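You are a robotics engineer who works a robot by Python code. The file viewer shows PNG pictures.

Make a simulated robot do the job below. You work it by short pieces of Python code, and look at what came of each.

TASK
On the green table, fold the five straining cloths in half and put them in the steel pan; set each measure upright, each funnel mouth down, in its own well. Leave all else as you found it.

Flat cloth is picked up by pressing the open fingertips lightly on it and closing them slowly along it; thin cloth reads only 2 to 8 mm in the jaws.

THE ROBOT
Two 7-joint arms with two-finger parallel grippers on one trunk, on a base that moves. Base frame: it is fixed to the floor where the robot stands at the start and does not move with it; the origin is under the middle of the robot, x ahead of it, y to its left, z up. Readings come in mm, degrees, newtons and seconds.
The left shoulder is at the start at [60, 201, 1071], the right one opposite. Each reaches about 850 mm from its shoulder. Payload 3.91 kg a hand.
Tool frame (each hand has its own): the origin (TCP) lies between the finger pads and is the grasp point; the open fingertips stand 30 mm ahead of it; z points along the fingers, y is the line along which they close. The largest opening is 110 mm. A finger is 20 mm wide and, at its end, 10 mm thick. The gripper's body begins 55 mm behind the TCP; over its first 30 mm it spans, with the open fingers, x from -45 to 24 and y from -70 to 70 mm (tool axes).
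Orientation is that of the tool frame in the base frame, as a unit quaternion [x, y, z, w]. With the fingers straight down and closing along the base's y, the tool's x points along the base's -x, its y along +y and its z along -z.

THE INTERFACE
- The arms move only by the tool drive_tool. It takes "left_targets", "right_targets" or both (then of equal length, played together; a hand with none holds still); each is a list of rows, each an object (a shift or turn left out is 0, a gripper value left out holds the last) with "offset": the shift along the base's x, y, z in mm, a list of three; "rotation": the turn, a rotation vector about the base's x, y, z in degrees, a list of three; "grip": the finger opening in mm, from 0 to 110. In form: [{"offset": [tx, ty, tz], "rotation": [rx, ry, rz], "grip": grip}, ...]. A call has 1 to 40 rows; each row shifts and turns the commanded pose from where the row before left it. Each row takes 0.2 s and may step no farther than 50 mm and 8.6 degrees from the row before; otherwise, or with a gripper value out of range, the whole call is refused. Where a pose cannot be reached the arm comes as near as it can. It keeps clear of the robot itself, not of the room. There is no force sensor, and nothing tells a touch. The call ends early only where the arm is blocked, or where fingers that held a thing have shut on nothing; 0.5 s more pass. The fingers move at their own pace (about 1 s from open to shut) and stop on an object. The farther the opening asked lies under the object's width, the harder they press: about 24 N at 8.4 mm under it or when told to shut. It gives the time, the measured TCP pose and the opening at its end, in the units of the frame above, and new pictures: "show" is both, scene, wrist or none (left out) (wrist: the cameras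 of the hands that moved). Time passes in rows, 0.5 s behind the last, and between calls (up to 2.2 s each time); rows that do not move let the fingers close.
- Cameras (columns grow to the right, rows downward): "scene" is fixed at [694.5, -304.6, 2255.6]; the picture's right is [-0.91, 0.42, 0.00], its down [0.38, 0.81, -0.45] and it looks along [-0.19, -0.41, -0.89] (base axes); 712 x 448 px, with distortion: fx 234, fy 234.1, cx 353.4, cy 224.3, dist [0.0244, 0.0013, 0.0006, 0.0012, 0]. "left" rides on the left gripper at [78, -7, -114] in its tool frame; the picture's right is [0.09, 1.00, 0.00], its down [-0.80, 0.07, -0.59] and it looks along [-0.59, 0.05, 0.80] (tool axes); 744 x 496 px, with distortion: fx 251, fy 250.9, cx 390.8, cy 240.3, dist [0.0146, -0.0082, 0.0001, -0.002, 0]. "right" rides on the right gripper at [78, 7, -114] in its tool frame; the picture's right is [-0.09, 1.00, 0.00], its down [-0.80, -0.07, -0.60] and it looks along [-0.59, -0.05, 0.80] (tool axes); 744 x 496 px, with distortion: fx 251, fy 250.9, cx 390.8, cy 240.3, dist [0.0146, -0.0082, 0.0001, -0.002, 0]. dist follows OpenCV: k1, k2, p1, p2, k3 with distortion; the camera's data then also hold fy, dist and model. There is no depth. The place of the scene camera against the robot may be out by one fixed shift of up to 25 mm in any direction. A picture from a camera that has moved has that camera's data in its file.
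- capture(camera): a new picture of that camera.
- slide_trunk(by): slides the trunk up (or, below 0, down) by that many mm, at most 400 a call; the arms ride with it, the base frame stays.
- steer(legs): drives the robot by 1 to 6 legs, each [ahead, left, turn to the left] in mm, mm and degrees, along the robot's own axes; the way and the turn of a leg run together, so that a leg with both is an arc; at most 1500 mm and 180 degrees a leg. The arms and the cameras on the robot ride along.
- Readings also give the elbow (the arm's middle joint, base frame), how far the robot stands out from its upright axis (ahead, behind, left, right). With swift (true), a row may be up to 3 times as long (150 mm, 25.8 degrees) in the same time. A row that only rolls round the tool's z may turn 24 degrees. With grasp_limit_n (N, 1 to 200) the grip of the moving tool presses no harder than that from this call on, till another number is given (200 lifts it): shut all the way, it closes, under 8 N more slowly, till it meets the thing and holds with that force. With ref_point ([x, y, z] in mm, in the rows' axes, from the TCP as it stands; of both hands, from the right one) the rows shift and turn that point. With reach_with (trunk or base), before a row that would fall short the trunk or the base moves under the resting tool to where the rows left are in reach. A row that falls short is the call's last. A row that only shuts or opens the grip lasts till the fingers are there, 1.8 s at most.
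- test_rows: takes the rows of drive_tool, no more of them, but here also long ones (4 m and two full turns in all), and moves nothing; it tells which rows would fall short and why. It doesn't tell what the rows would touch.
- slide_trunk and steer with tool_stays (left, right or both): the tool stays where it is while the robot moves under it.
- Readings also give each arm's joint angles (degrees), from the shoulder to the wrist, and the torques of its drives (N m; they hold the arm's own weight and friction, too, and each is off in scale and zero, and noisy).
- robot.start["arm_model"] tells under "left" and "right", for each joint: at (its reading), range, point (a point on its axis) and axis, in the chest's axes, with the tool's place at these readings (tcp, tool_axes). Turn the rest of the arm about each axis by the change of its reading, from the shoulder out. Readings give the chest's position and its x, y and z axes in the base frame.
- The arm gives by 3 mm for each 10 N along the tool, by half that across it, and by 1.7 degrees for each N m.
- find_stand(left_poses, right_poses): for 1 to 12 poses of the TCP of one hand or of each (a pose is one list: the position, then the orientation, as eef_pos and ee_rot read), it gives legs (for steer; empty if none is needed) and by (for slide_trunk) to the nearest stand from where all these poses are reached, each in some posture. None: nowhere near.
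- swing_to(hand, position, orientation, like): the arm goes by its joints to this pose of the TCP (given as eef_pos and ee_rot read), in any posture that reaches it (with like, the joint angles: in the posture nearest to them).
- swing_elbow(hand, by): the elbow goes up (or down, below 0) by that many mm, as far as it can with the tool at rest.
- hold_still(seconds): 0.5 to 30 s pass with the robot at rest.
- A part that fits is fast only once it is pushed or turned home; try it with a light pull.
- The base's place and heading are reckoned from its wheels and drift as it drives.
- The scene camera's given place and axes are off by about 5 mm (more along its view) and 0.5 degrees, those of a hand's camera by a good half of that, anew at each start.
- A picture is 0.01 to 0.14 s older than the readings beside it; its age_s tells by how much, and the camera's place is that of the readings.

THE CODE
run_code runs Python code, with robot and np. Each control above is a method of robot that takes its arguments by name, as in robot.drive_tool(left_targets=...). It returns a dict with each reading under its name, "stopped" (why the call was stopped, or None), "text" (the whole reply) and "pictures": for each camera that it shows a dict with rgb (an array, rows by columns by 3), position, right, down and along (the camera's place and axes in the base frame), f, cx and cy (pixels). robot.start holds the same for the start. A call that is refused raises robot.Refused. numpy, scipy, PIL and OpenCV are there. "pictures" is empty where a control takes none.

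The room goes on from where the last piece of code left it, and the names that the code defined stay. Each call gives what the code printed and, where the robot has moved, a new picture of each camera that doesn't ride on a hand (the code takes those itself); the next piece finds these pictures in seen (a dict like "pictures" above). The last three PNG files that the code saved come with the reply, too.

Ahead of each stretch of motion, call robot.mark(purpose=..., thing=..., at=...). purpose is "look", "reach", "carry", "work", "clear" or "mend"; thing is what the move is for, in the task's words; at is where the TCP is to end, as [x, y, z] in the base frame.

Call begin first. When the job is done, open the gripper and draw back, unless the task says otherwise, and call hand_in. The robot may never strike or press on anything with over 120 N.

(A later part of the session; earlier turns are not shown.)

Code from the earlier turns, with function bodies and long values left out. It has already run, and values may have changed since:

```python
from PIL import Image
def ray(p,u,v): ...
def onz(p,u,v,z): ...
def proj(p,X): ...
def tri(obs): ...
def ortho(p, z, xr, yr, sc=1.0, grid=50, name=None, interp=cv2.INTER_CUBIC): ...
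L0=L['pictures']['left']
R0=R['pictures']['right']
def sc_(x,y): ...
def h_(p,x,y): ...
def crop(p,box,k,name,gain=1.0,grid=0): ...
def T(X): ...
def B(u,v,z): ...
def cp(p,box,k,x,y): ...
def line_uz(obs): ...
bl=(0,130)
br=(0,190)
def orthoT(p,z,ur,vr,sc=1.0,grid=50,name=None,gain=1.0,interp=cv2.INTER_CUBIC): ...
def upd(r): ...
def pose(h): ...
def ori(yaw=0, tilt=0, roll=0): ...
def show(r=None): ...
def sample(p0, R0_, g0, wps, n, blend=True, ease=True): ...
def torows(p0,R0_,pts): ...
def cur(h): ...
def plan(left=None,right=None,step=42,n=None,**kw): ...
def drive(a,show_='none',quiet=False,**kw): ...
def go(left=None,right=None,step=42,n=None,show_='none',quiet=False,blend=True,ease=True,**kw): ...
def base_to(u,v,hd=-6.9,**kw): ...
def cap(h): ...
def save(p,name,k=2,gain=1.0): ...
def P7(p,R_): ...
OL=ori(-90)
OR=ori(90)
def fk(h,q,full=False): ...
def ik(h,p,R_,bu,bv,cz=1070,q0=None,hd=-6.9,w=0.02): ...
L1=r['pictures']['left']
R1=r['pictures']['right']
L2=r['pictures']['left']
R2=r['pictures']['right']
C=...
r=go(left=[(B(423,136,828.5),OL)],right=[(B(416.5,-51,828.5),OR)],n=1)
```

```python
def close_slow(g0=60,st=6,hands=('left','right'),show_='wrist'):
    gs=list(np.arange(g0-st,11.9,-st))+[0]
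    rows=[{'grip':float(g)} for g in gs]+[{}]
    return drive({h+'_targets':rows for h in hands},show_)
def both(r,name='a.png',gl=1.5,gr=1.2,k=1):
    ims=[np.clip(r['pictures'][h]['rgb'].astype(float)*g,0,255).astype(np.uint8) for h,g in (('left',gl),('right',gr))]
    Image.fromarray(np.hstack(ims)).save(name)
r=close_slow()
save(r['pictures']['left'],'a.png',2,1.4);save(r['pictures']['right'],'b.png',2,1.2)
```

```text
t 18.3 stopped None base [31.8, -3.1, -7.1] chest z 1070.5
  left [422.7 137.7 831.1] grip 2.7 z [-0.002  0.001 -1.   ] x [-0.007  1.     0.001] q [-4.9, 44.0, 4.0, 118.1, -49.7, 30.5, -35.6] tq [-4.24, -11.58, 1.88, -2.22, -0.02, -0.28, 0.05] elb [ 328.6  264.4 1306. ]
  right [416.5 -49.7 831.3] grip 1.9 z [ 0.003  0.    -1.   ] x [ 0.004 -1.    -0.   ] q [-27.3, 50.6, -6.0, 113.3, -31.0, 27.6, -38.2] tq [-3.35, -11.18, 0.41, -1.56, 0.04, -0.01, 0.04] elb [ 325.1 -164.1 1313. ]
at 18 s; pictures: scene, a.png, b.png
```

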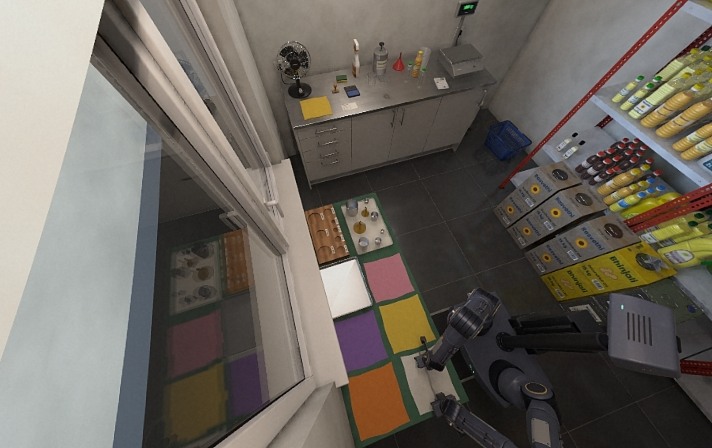

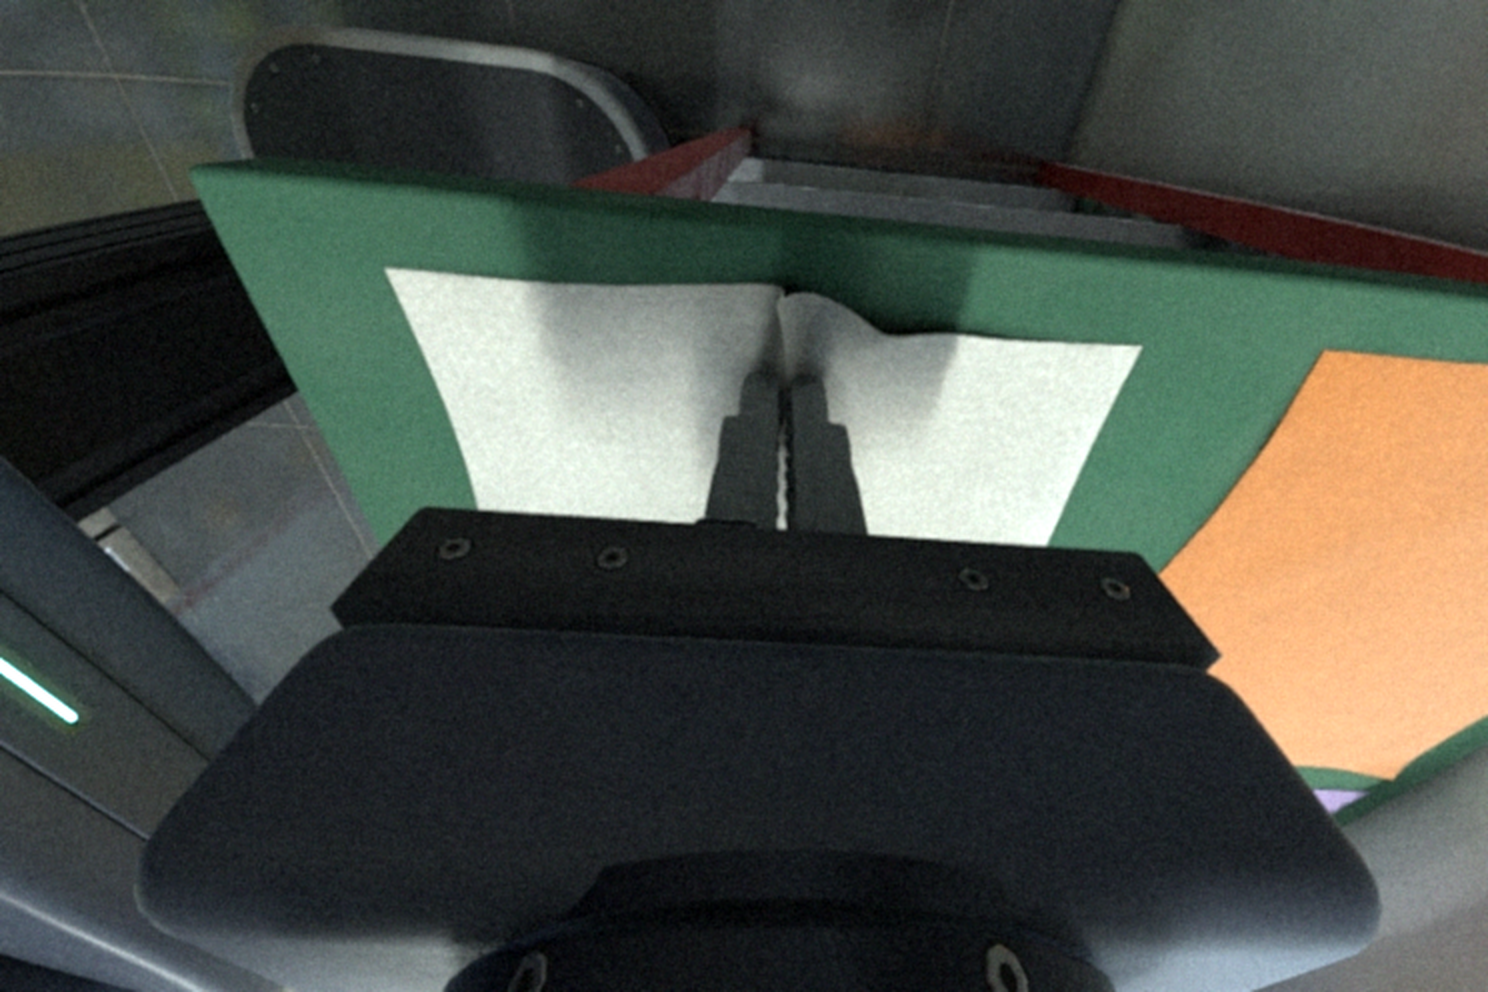

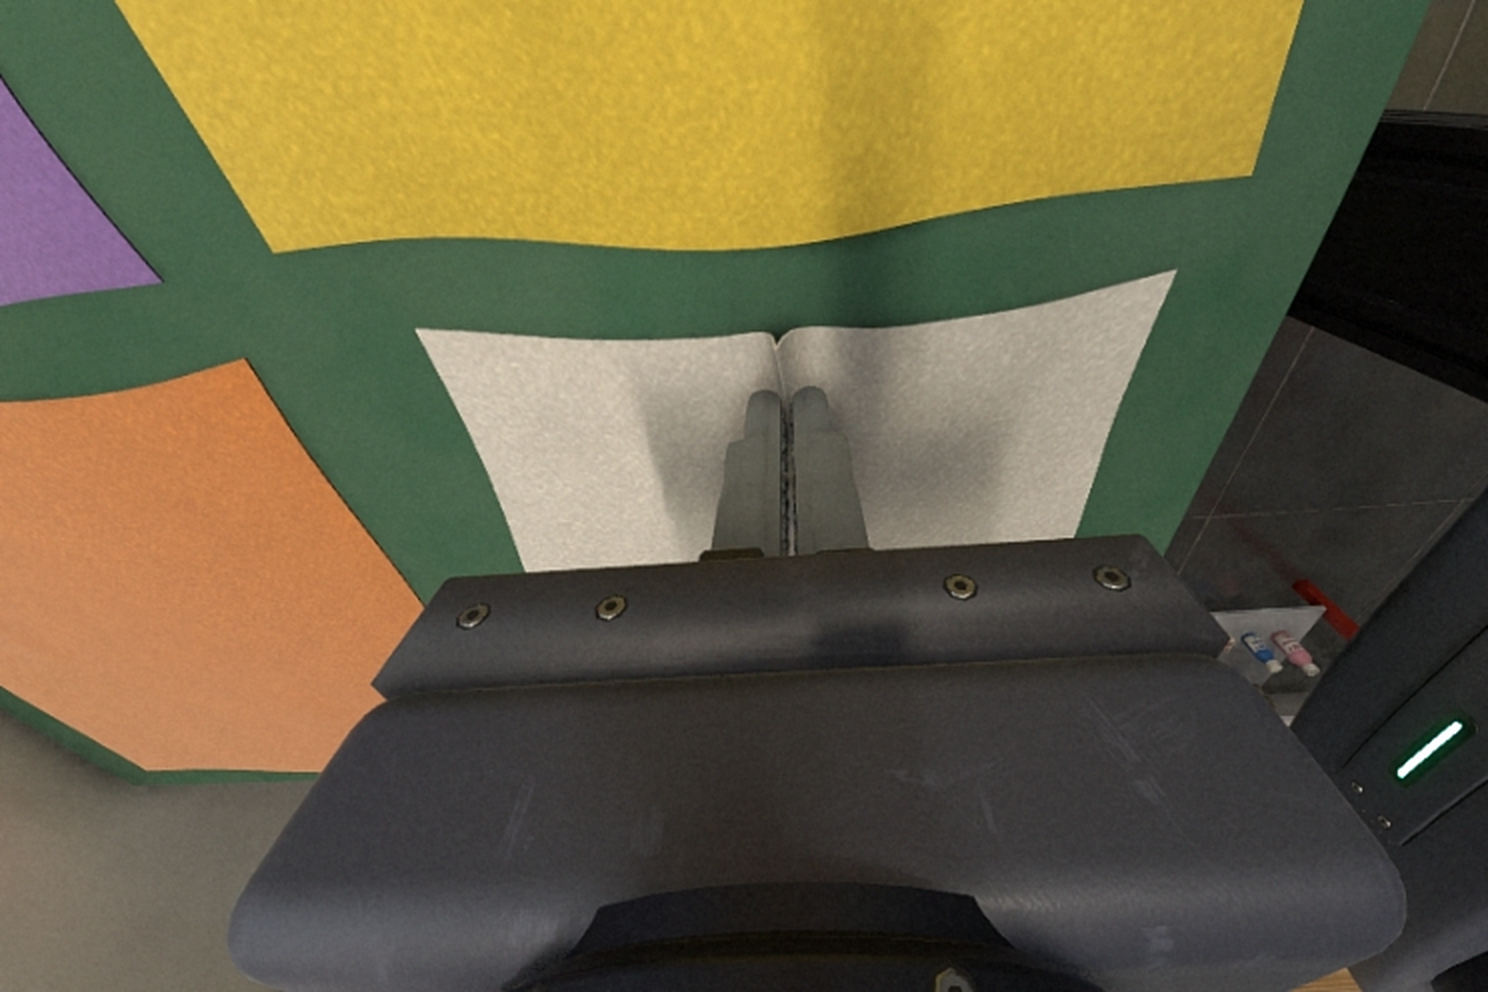

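```python
L3=r['pictures']['left'];R3=r['pictures']['right']
print([T(onz(*h_(L3,x,y),801.5)) for x,y in [(385,267),(1142,346),(782,375)]],[T(onz(*h_(R3,x,y),801.5)) for x,y in [(1177,270),(415,328),(786,392)]])
robot.mark(purpose='work',thing='white straining cloth: fold in half',at=list(B(420,137,990)))
r=go(left=[(B(420,137,990),OL)],right=[(B(420,-51,990),OR)],step=22,show_='wrist')
save(r['pictures']['left'],'a.png',2,1.4);save(r['pictures']['right'],'b.png',2,1.2)
crop(cap('scene'),(370,320,490,448),8,'c.png',1.3);
```

```text
[array([312.5, 170.5, 801.5]), array([527.2, 168.9, 801.5]), array([421.6, 149.7, 801.5])] [array([306.7, -84.2, 801.5]), array([519.5, -85.9, 801.5]), array([414.8, -57. , 801.5])]
t 20.6 stopped None base [31.8, -3.1, -7.1] chest z 1070.5
  left [419.4 138.6 991. ] grip 2.3 z [ 0.  0. -1.] x [-0.004  1.     0.   ] q [-3.1, 21.1, 17.1, 114.4, -30.5, 56.5, -50.5] tq [-3.45, -9.51, 2.15, -4.44, -0.12, 0.07, 0.1] elb [ 216.3  302.2 1369. ]
  right [419.7 -50.2 990.9] grip 1.9 z [-0.     0.003 -1.   ] x [ 0.004 -1.    -0.003] q [-28.0, 28.9, 2.3, 108.5, -22.6, 55.0, -45.1] tq [-3.48, -10.06, 1.06, -4.94, -0.19, 0.18, 0.06] elb [ 236.6 -232.3 1375. ]
at 21 s; pictures: scene, a.png, b.png, c.png
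```

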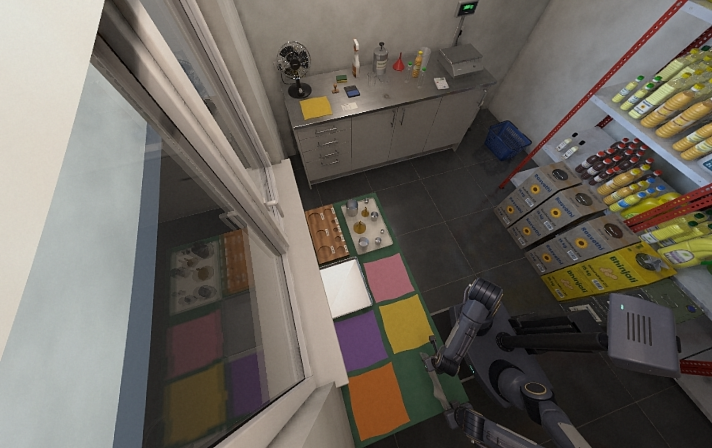

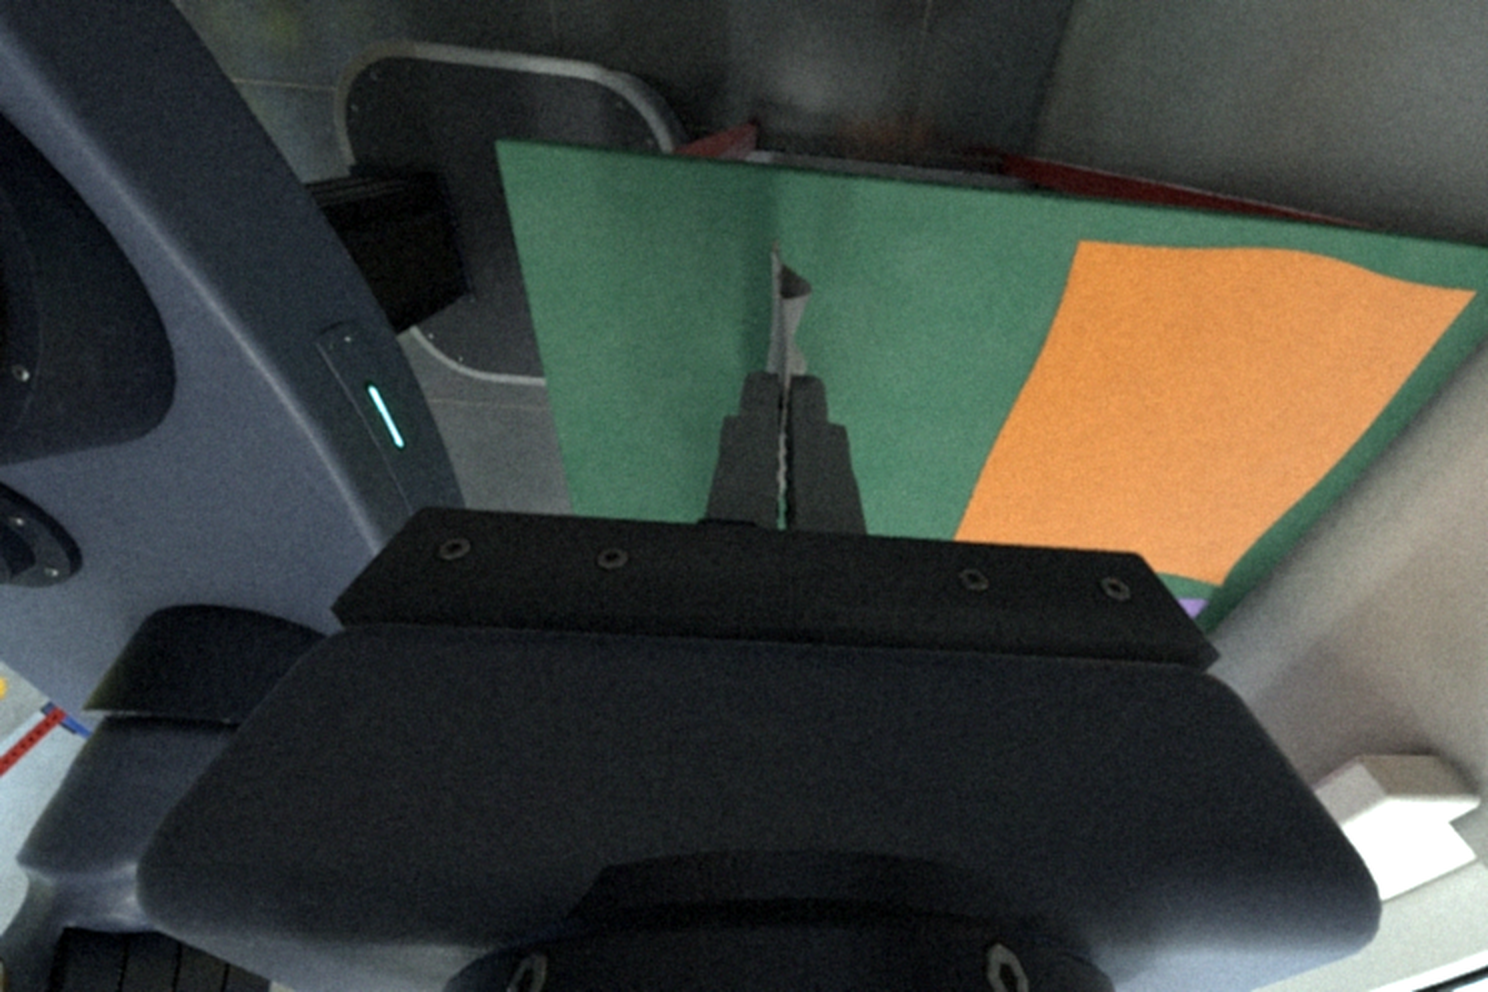

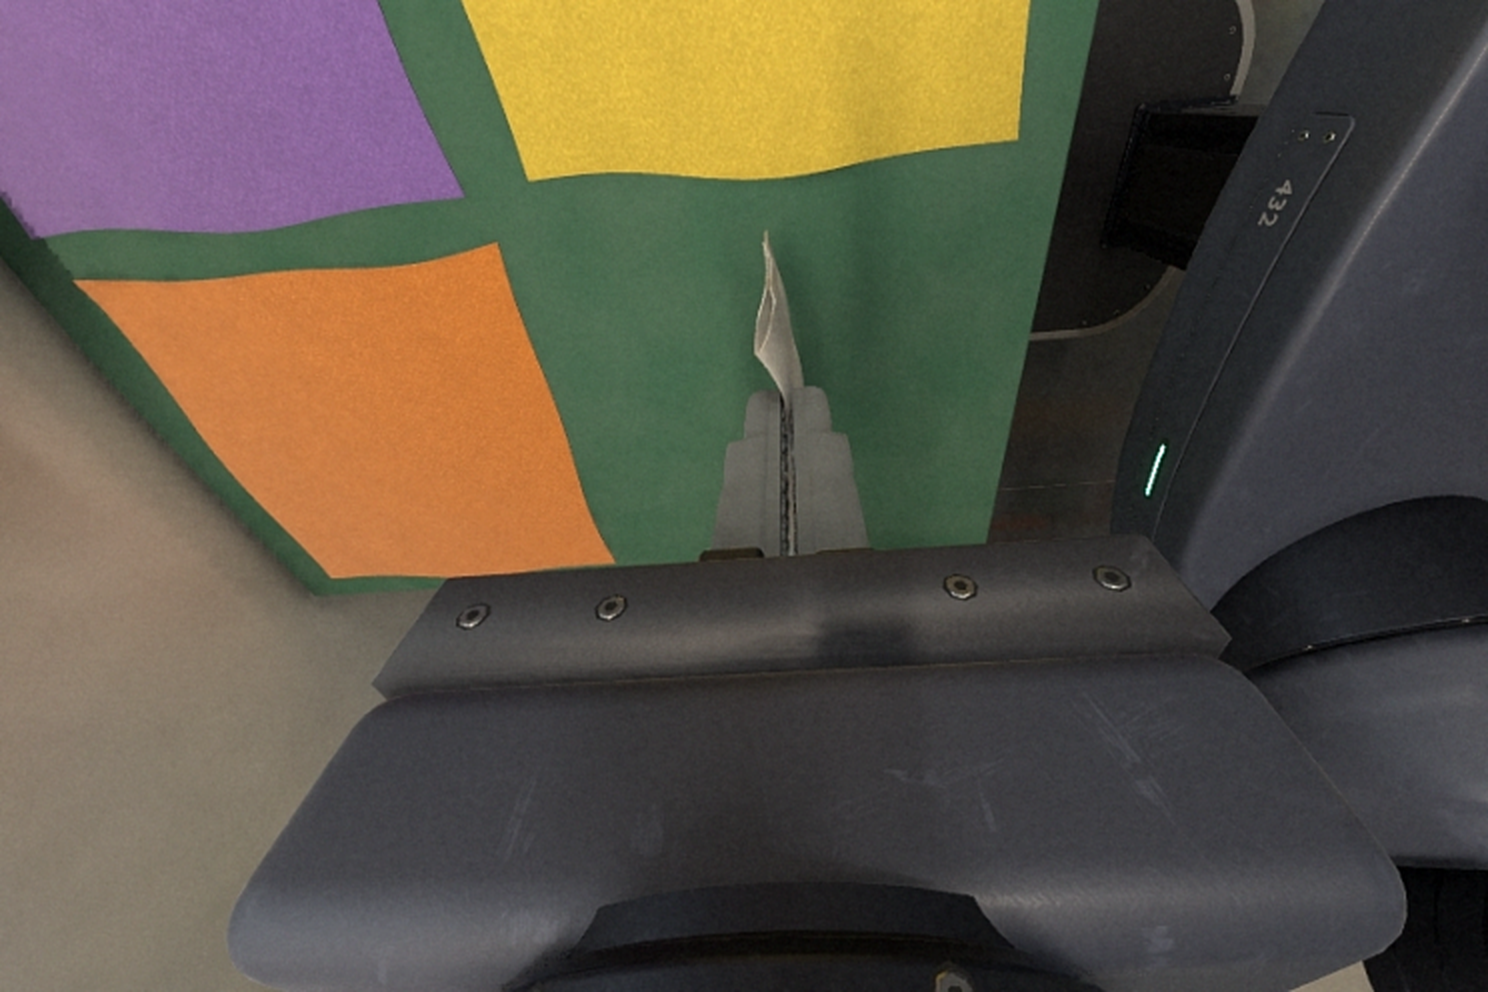

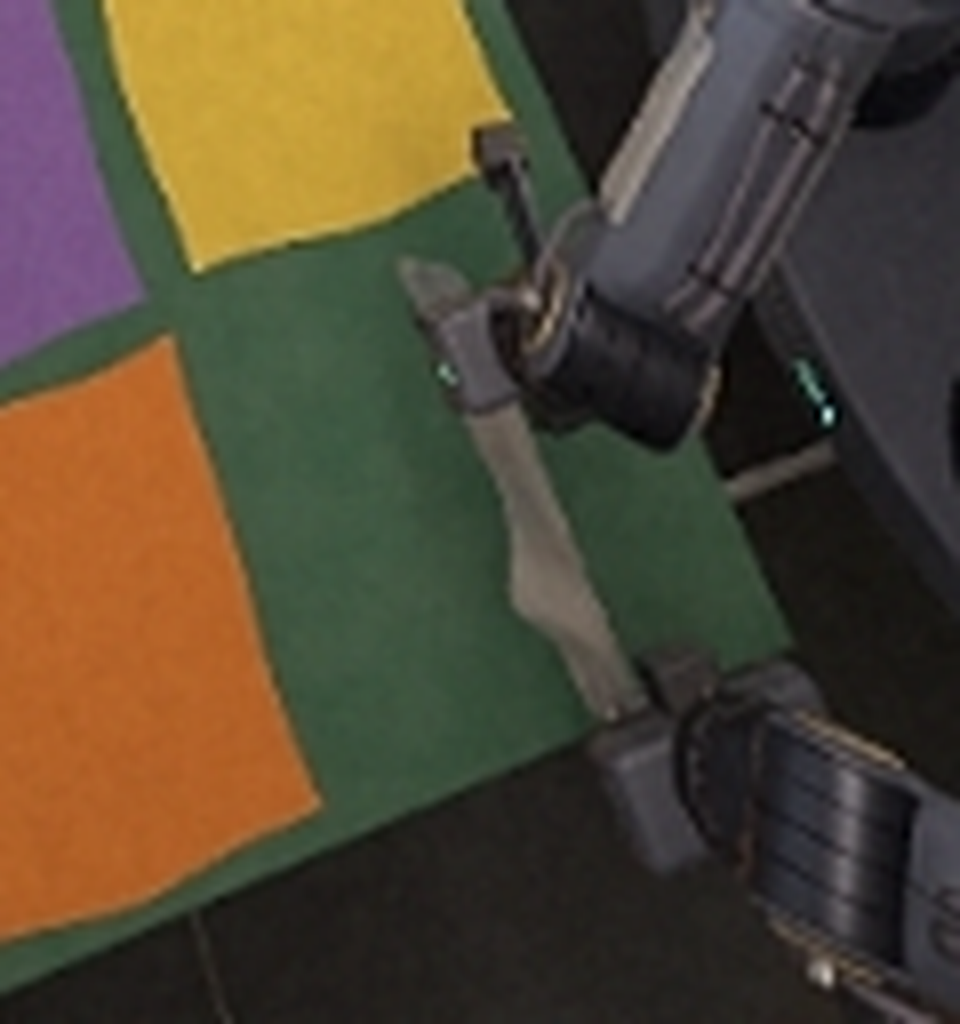

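```python
robot.mark(purpose='carry',thing='white straining cloth to the steel pan',at=list(B(630,-431,840)))
base_to(35,-450)
pl,_=pose('left');pr,_=pose('right'); d=(T(pl)[1]-T(pr)[1])/2; print(d)
vc=-523
a=plan(left=[(B(520,vc+d+50,1010),ori(-90,8)),(B(660,vc+d,1000),ori(-90,20))],right=[(B(520,vc-d+50,1010),ori(90,8)),(B(660,vc-d,1000),ori(90,20))],step=30)
print(robot.test_rows(**a)['text'])
r=drive(a,'wrist')
L4=r['pictures']['left'];R4=r['pictures']['right']
save(L4,'a.png',2,1.4);save(R4,'b.png',2,1.2)
```

```text
t 24.3 stopped None base [-16.6, -454.4, -7.3] chest z 1070.5
  left [ 423.6 -315.2  990.4] grip 2.3 z [-0.003 -0.    -1.   ] x [-0.002  1.    -0.   ] q [-3.0, 21.1, 17.0, 114.4, -30.5, 56.4, -50.6] tq [-3.36, -10.16, 2.32, -4.64, -0.02, 0.08, 0.01] elb [ 220.8 -151.6 1369. ]
  right [ 423.6 -504.3  991. ] grip 1.9 z [ 0.  0. -1.] x [ 0. -1. -0.] q [-28.1, 29.0, 2.4, 108.5, -22.6, 55.1, -45.1] tq [-3.23, -10.9, 0.93, -4.56, -0.16, 0.27, 0.07] elb [ 240.2 -686.1 1375. ]
94.55000000000001
every row is in reach
t 27.8 stopped None base [-16.6, -454.3, -7.3] chest z 1070.5
  left [ 659.4 -429.8 1000. ] grip 2.3 z [ 0.343  0.004 -0.939] x [-0.003  1.     0.003] q [-16.1, 51.2, 12.2, 69.8, -44.3, 55.9, -45.7] tq [-5.93, -17.77, 2.58, -5.58, -0.22, -0.24, 0.06] elb [ 351.6 -250.6 1295. ]
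  right [ 660.  -617.7  999.6] grip 1.9 z [ 0.344  0.004 -0.939] x [ 0.006 -1.    -0.002] q [-10.1, 41.6, -1.1, 77.5, -29.3, 46.8, -67.3] tq [-5.89, -15.92, 1.2, -6.55, -0.19, -0.31, 0.08] elb [ 316.2 -707.1 1322. ]
at 28 s; pictures: scene, a.png, b.png
```

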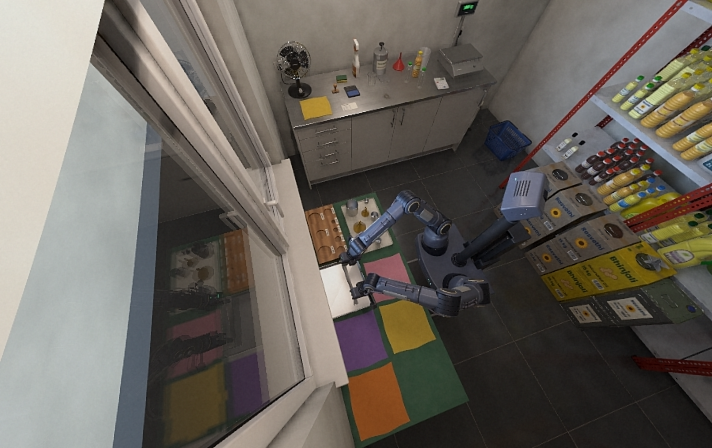

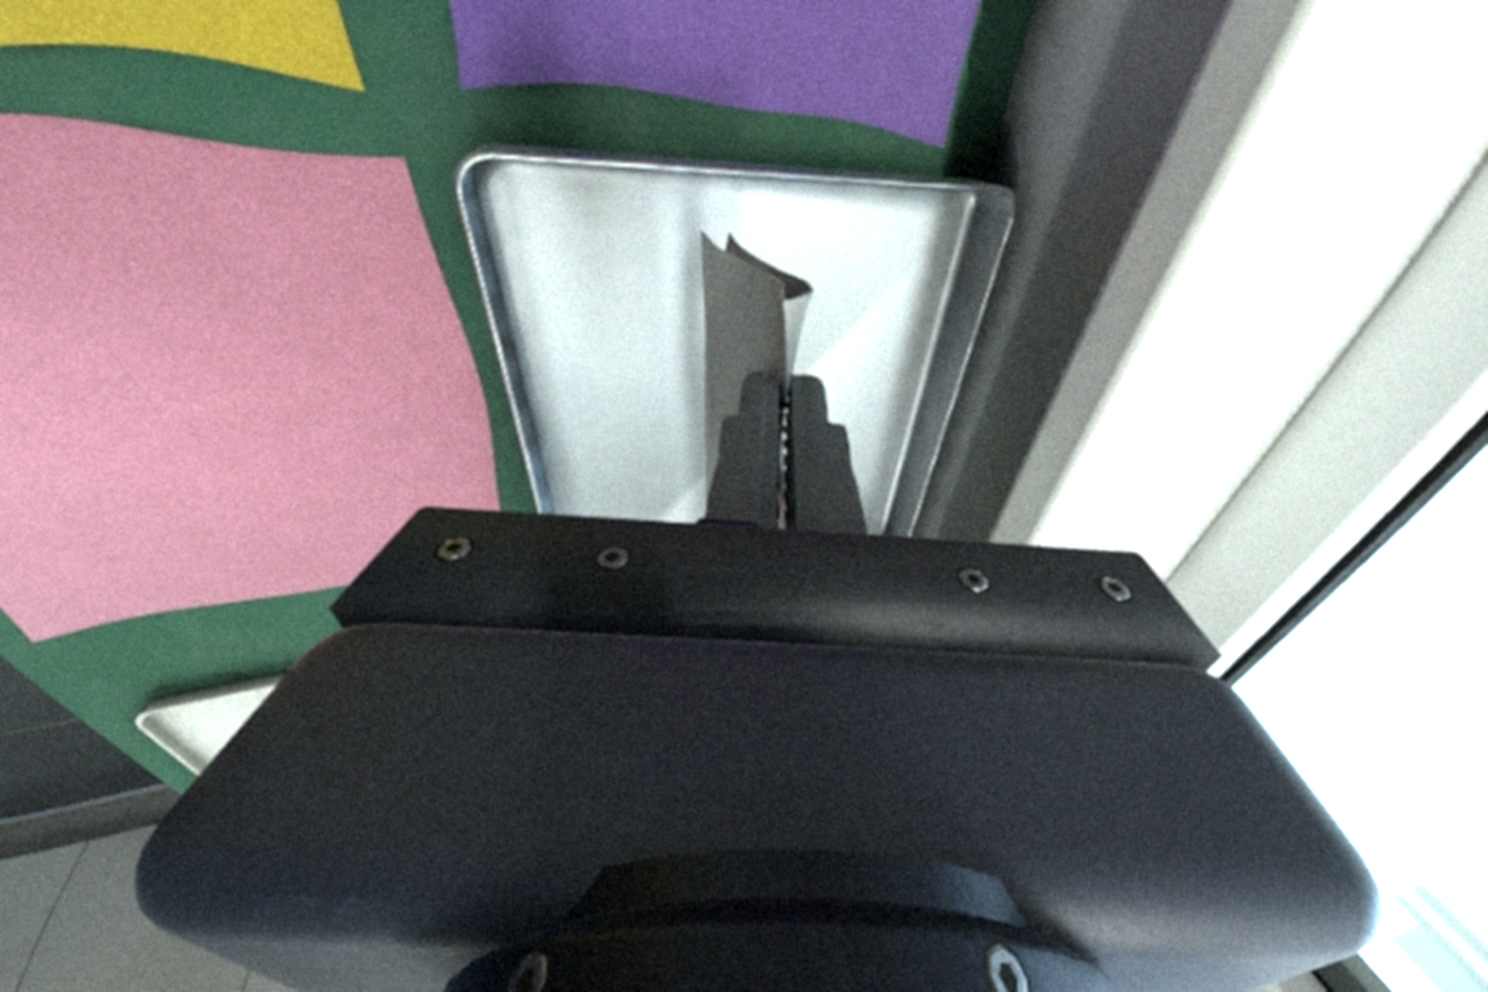

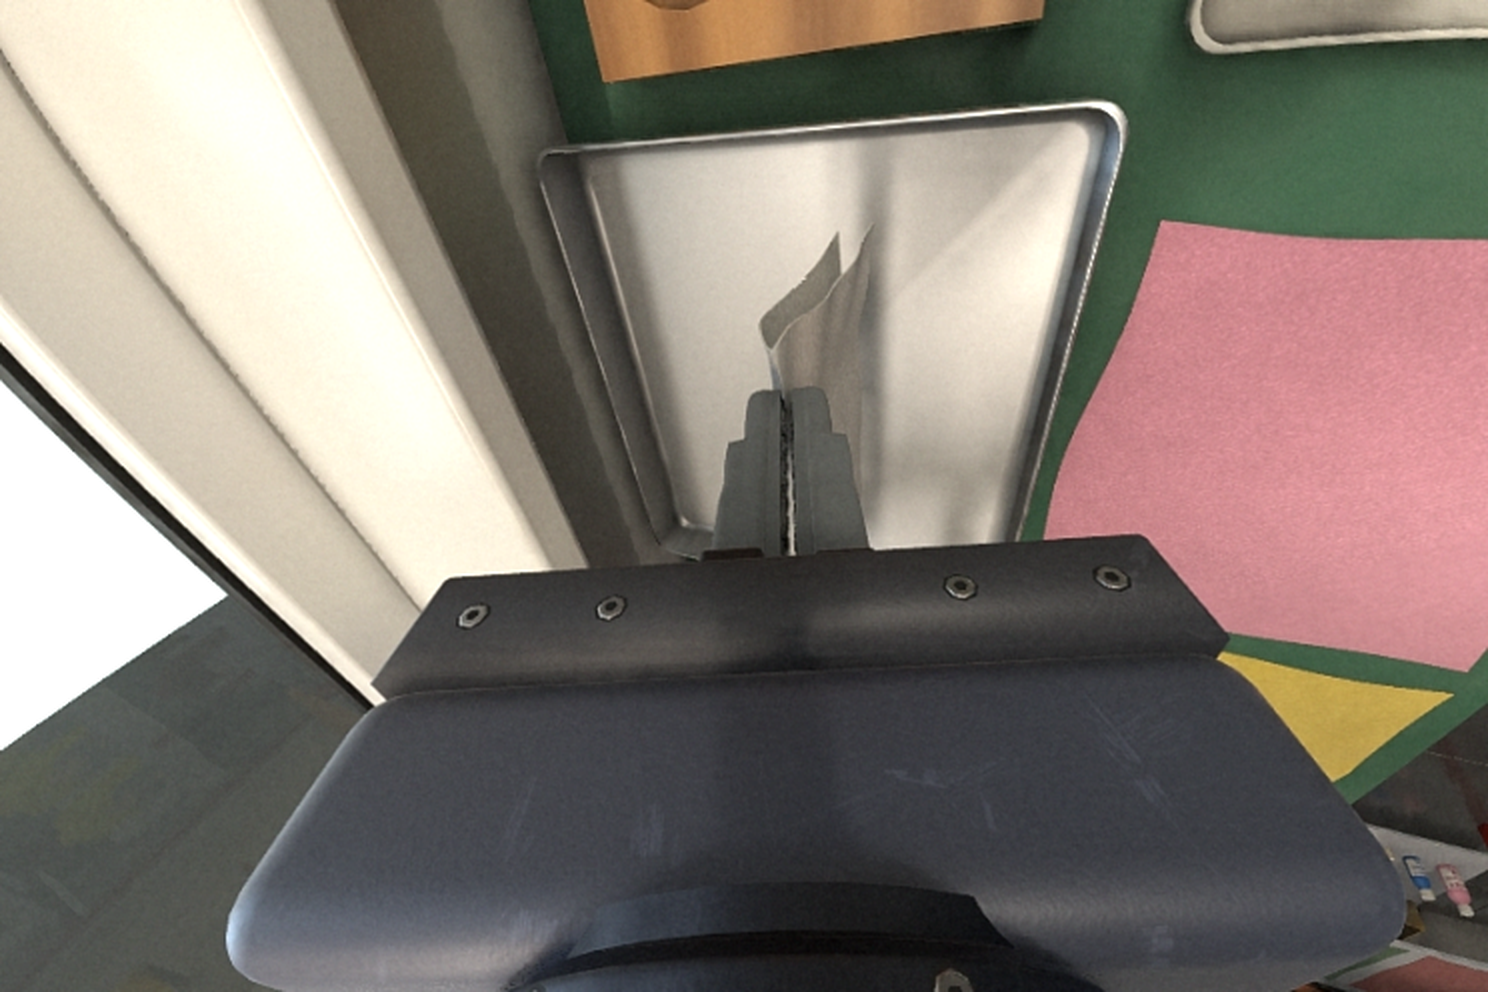

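```python
print('far-left rim corner',T(tri([h_(L4,1010,192),h_(R4,672,552)])[0]))
print('near rim',line_uz([h_(L4,500,355),h_(R4,1076,300),cp(L0,bl,4,0,153),cp(L0,bl,4,320,207)]))
print('far rim',line_uz([h_(L4,965,365),h_(R4,592,350),cp(L0,bl,4,300,730)]))
print('sill top',line_uz([h_(L4,1170,268),h_(R4,420,300),cp(L0,bl,4,380,1035),cp(R0,br,5,560,1358)]))
print('sill bottom',line_uz([h_(L4,1110,268),h_(R4,466,300),cp(L0,bl,4,380,960),cp(R0,br,5,560,1292)]))
print('pink', T(tri([h_(L4,34,641),h_(R0,707,468)])[0]), T(tri([h_(L4,405,157),h_(L0,214,307)])[0]),T(onz(*h_(L4,405,157),801.5)),T(onz(*h_(L0,214,307),801.5)))
a=orthoT(L4,842,(250,900),(-780,-280),1.4,50,None,1.0);b=orthoT(R4,842,(250,900),(-780,-280),1.4,50,None,1.0)
Image.fromarray(np.hstack([a,b])).save('a.png')
```

```text
far-left rim corner [ 851.3 -378.3  838.5]
near rim (array([574. , 835.3]), array([ 0.2, -0.2, -0.1,  0.1]))
far rim (array([867.5, 834.3]), array([ 0.1, -0.1,  0. ]))
sill top (array([807.1, 976.9]), array([-2.2,  2.1,  0.2, -0. ]))
sill bottom (array([815.2, 950.8]), array([-0.4,  0.2,  0.7, -0.5]))
pink [ 296.1 -632.   800.5] [ 549.4 -386.3  798.6] [ 551.7 -384.6  801.5] [ 546.4 -385.1  801.5]
at 28 s; pictures: a.png
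```

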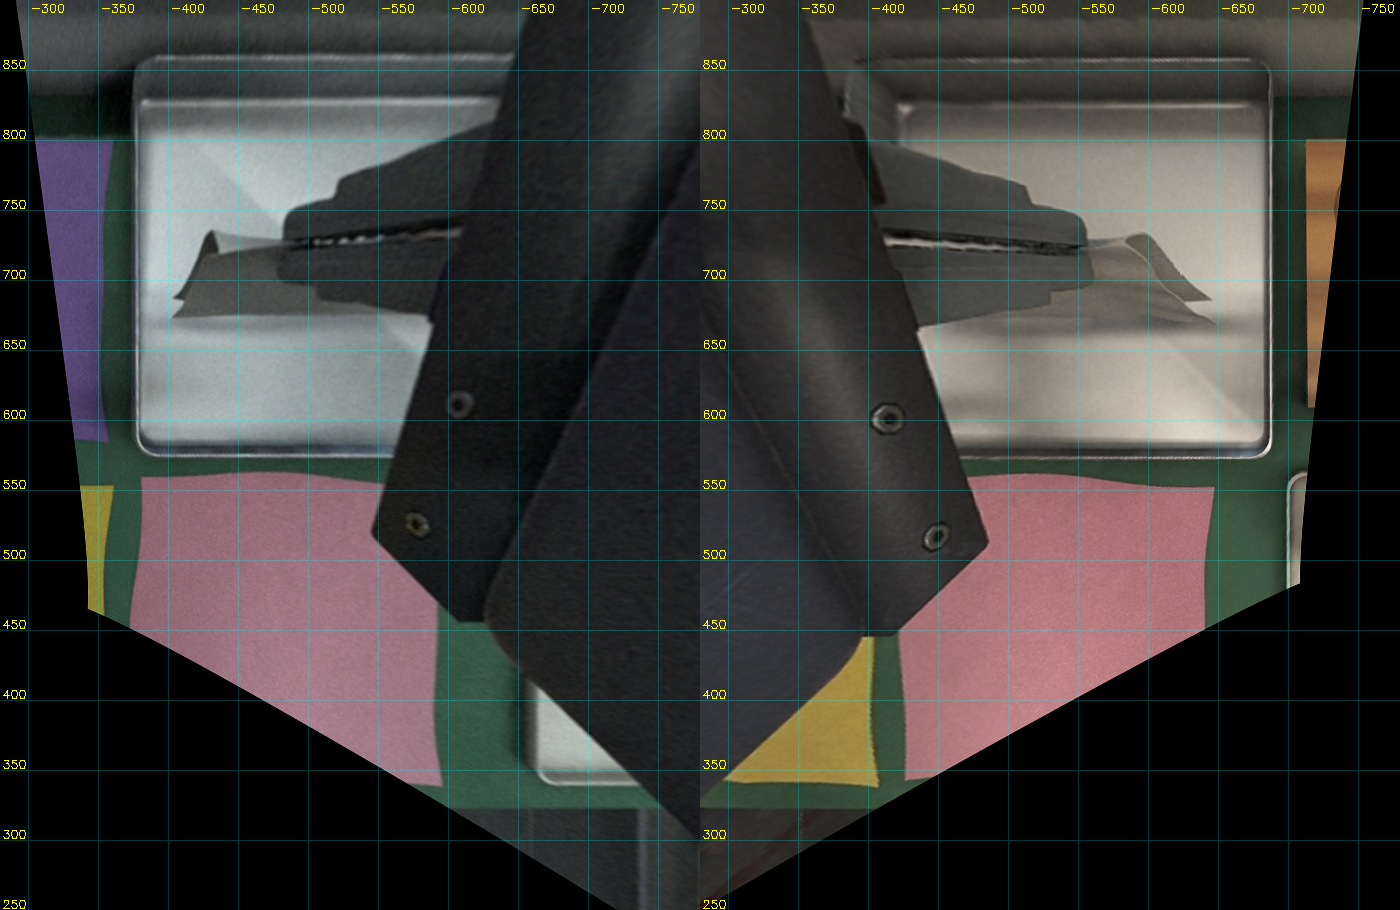

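```python
def tipwp(u,v,z,tilt,yaw,g=None):
    R_=ori(yaw,tilt); return (B(u,v,z)-30*R_.as_matrix()[:,2],R_,g)
def pair(pts,vc,d):
    return dict(left=[tipwp(p[0],vc+d,p[1],p[2],-90,*(p[3:4] or [None])) for p in pts],right=[tipwp(p[0],vc-d,p[1],p[2],90,*(p[3:4] or [None])) for p in pts])
vc=-531; d=94
a=plan(**pair([(740,965,26),(778,945,30),(782,922,30),(752,901,31),(712,866,34)],vc,d),step=14,blend=True)
print(len(a['left_targets']),robot.test_rows(**a)['text'])
```

```text
18 every row is in reach
at 28 s; pictures: scene
```

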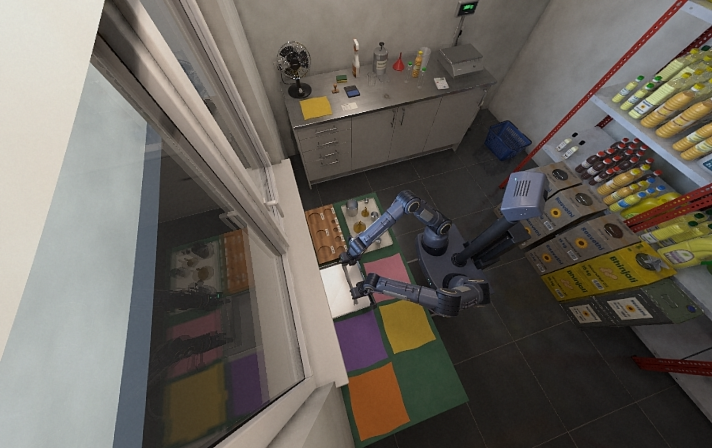

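```python
r=drive(a,'wrist')
save(r['pictures']['left'],'a.png',2,1.0);save(r['pictures']['right'],'b.png',2,1.0)
```

```text
t 32.5 stopped None base [-16.6, -454.3, -7.3] chest z 1070.2
  left [ 695.2 -438.3  890.8] grip 2.3 z [ 0.558  0.002 -0.83 ] x [-0.004  1.     0.   ] q [-21.5, 61.9, -3.6, 75.5, -61.4, 28.4, -23.1] tq [-6.55, -17.95, 1.26, -5.13, -0.27, -0.23, 0.07] elb [ 375.1 -303.1 1258. ]
  right [ 694.9 -625.1  890.7] grip 1.9 z [ 0.558 -0.001 -0.83 ] x [ 0.001 -1.     0.002] q [-13.8, 53.5, -16.0, 84.1, -37.6, 13.3, -54.4] tq [-6.27, -17.05, 0.21, -5.43, -0.07, -0.43, 0.03] elb [ 359.6 -665.6 1282. ]
at 33 s; pictures: scene, a.png, b.png
```

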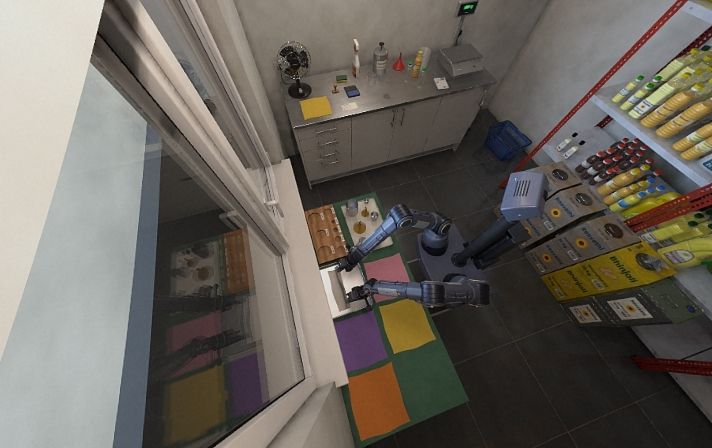

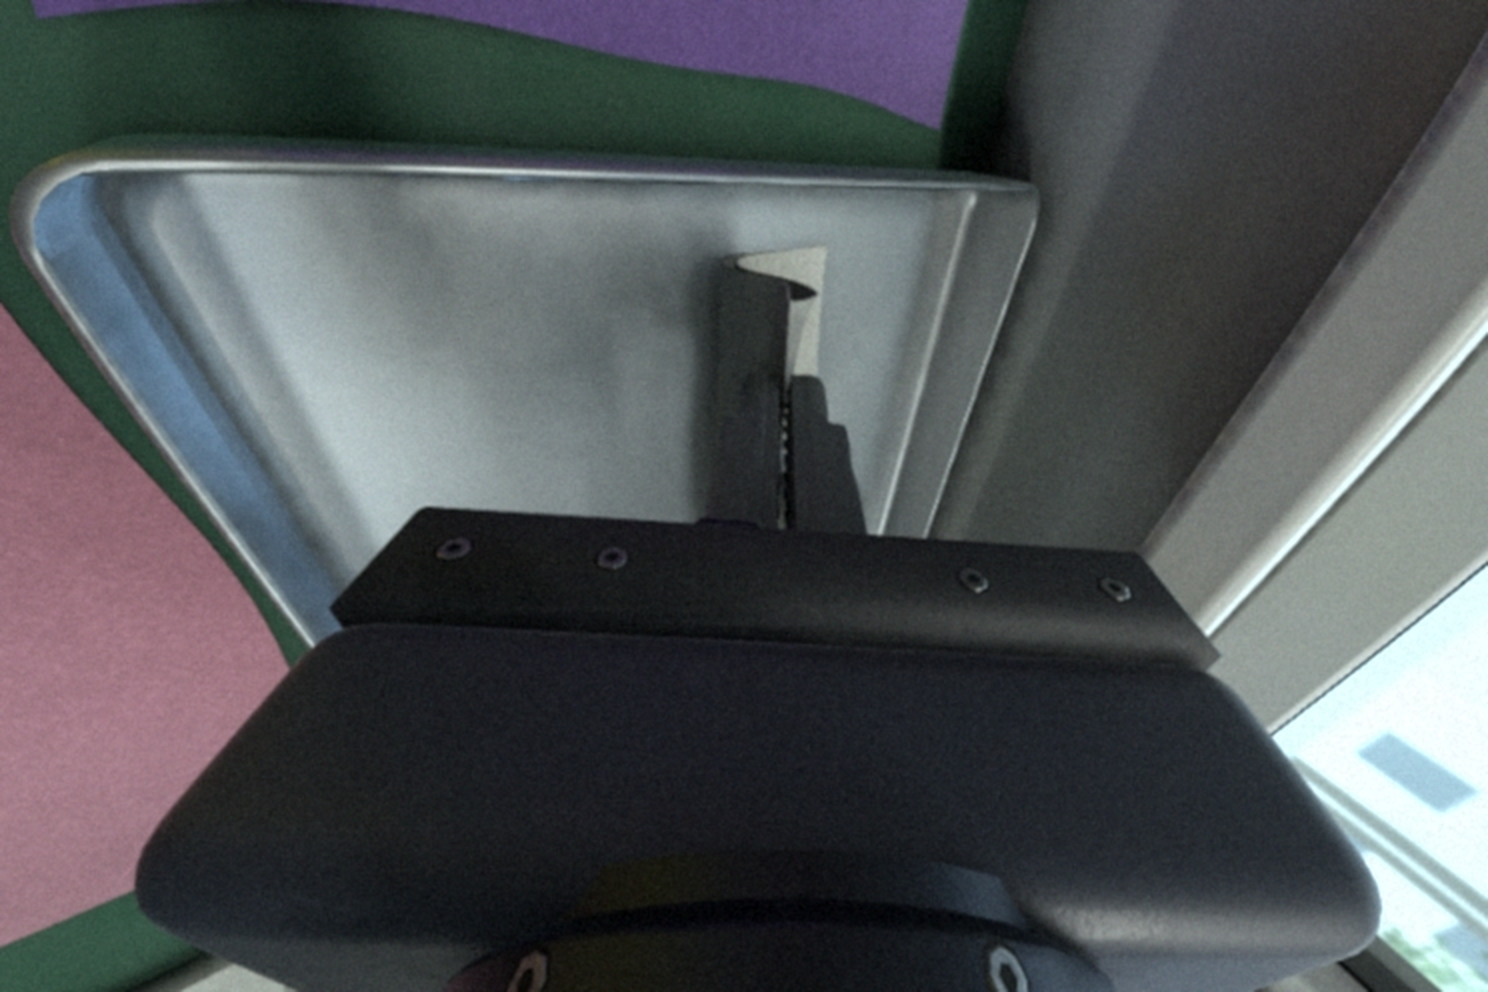

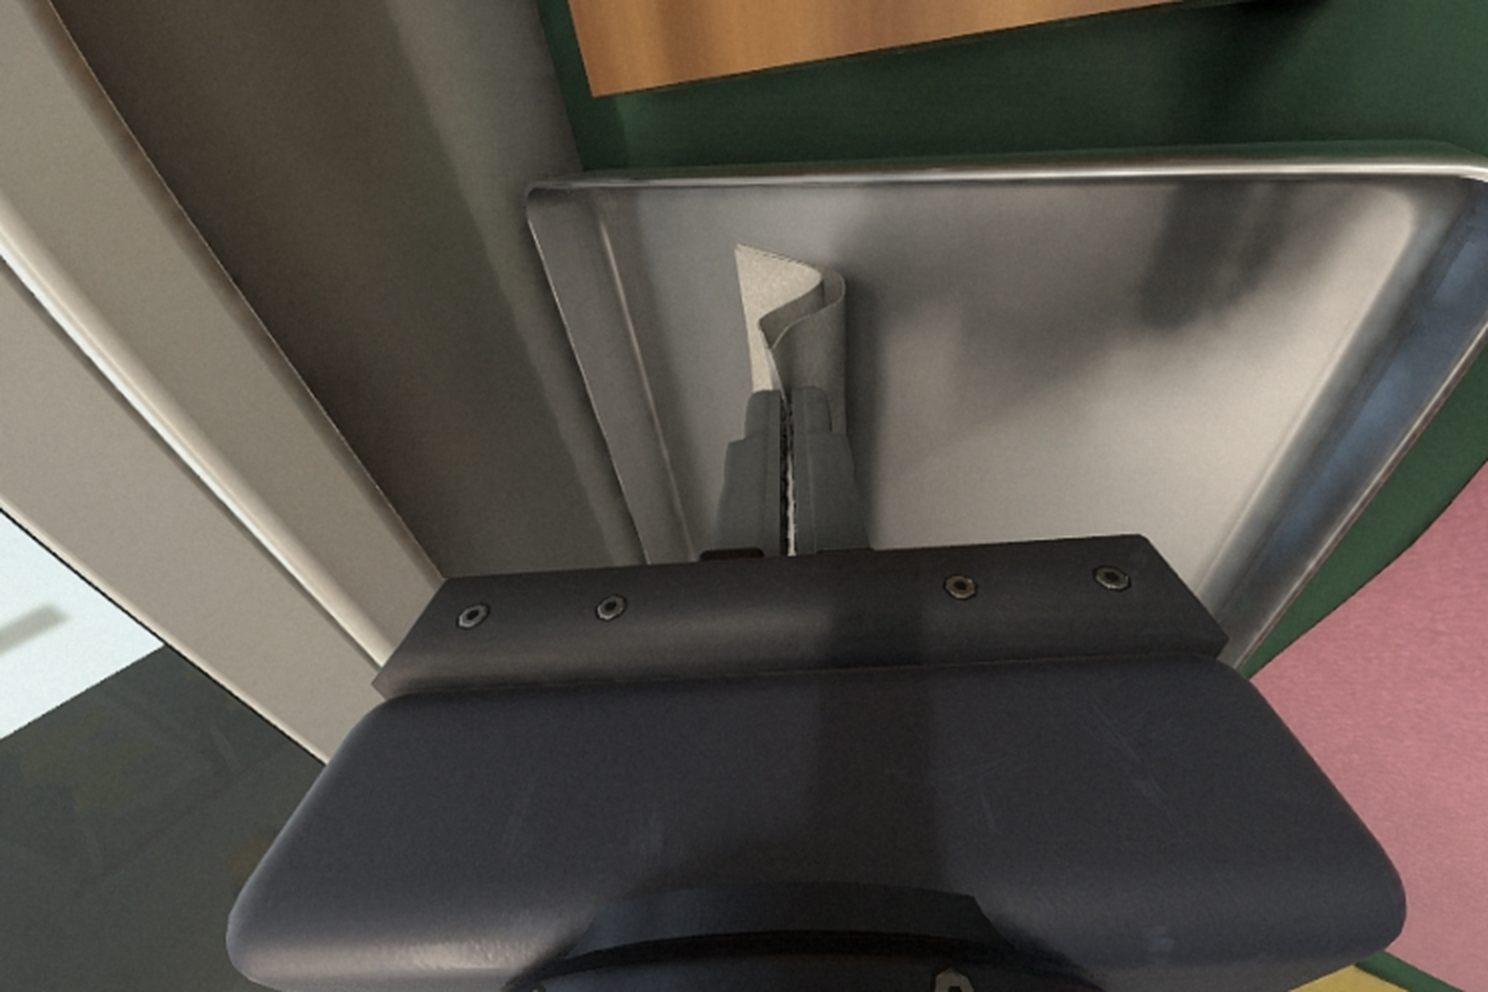

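```python
L5=r['pictures']['left'];R5=r['pictures']['right']
print(T(onz(*h_(L5,826,247),804)),T(onz(*h_(R5,736,244),804)))
a=plan(**pair([(680,838,37),(652,817,38)],vc,d),step=14)
print(robot.test_rows(**a)['text'])
r=drive(a,'wrist')
save(r['pictures']['left'],'a.png',2,1.0);save(r['pictures']['right'],'b.png',2,1.0)
```

```text
[ 773.1 -405.6  804. ] [ 773.  -659.9  804. ]
every row is in reach
t 34.5 stopped None base [-16.6, -454.3, -7.3] chest z 1070.6
  left [ 633.8 -438.1  840.5] grip 2.3 z [ 0.612  0.005 -0.791] x [-0.005  1.     0.002] q [-48.2, 72.5, -41.2, 91.9, -77.6, -1.1, 22.4] tq [-4.94, -17.19, -2.89, -4.02, -0.04, 0.35, 0.01] elb [ 311.8 -445.8 1248. ]
  right [ 633.3 -625.2  840.3] grip 1.9 z [ 0.614  0.003 -0.789] x [ 0.003 -1.    -0.001] q [-29.1, 61.2, -38.6, 100.6, -31.5, -12.5, -45.9] tq [-5.57, -15.77, -1.84, -3.6, 0.08, -0.43, 0.03] elb [ 355.1 -578.5 1272.9]
at 34 s; pictures: scene, a.png, b.png
```

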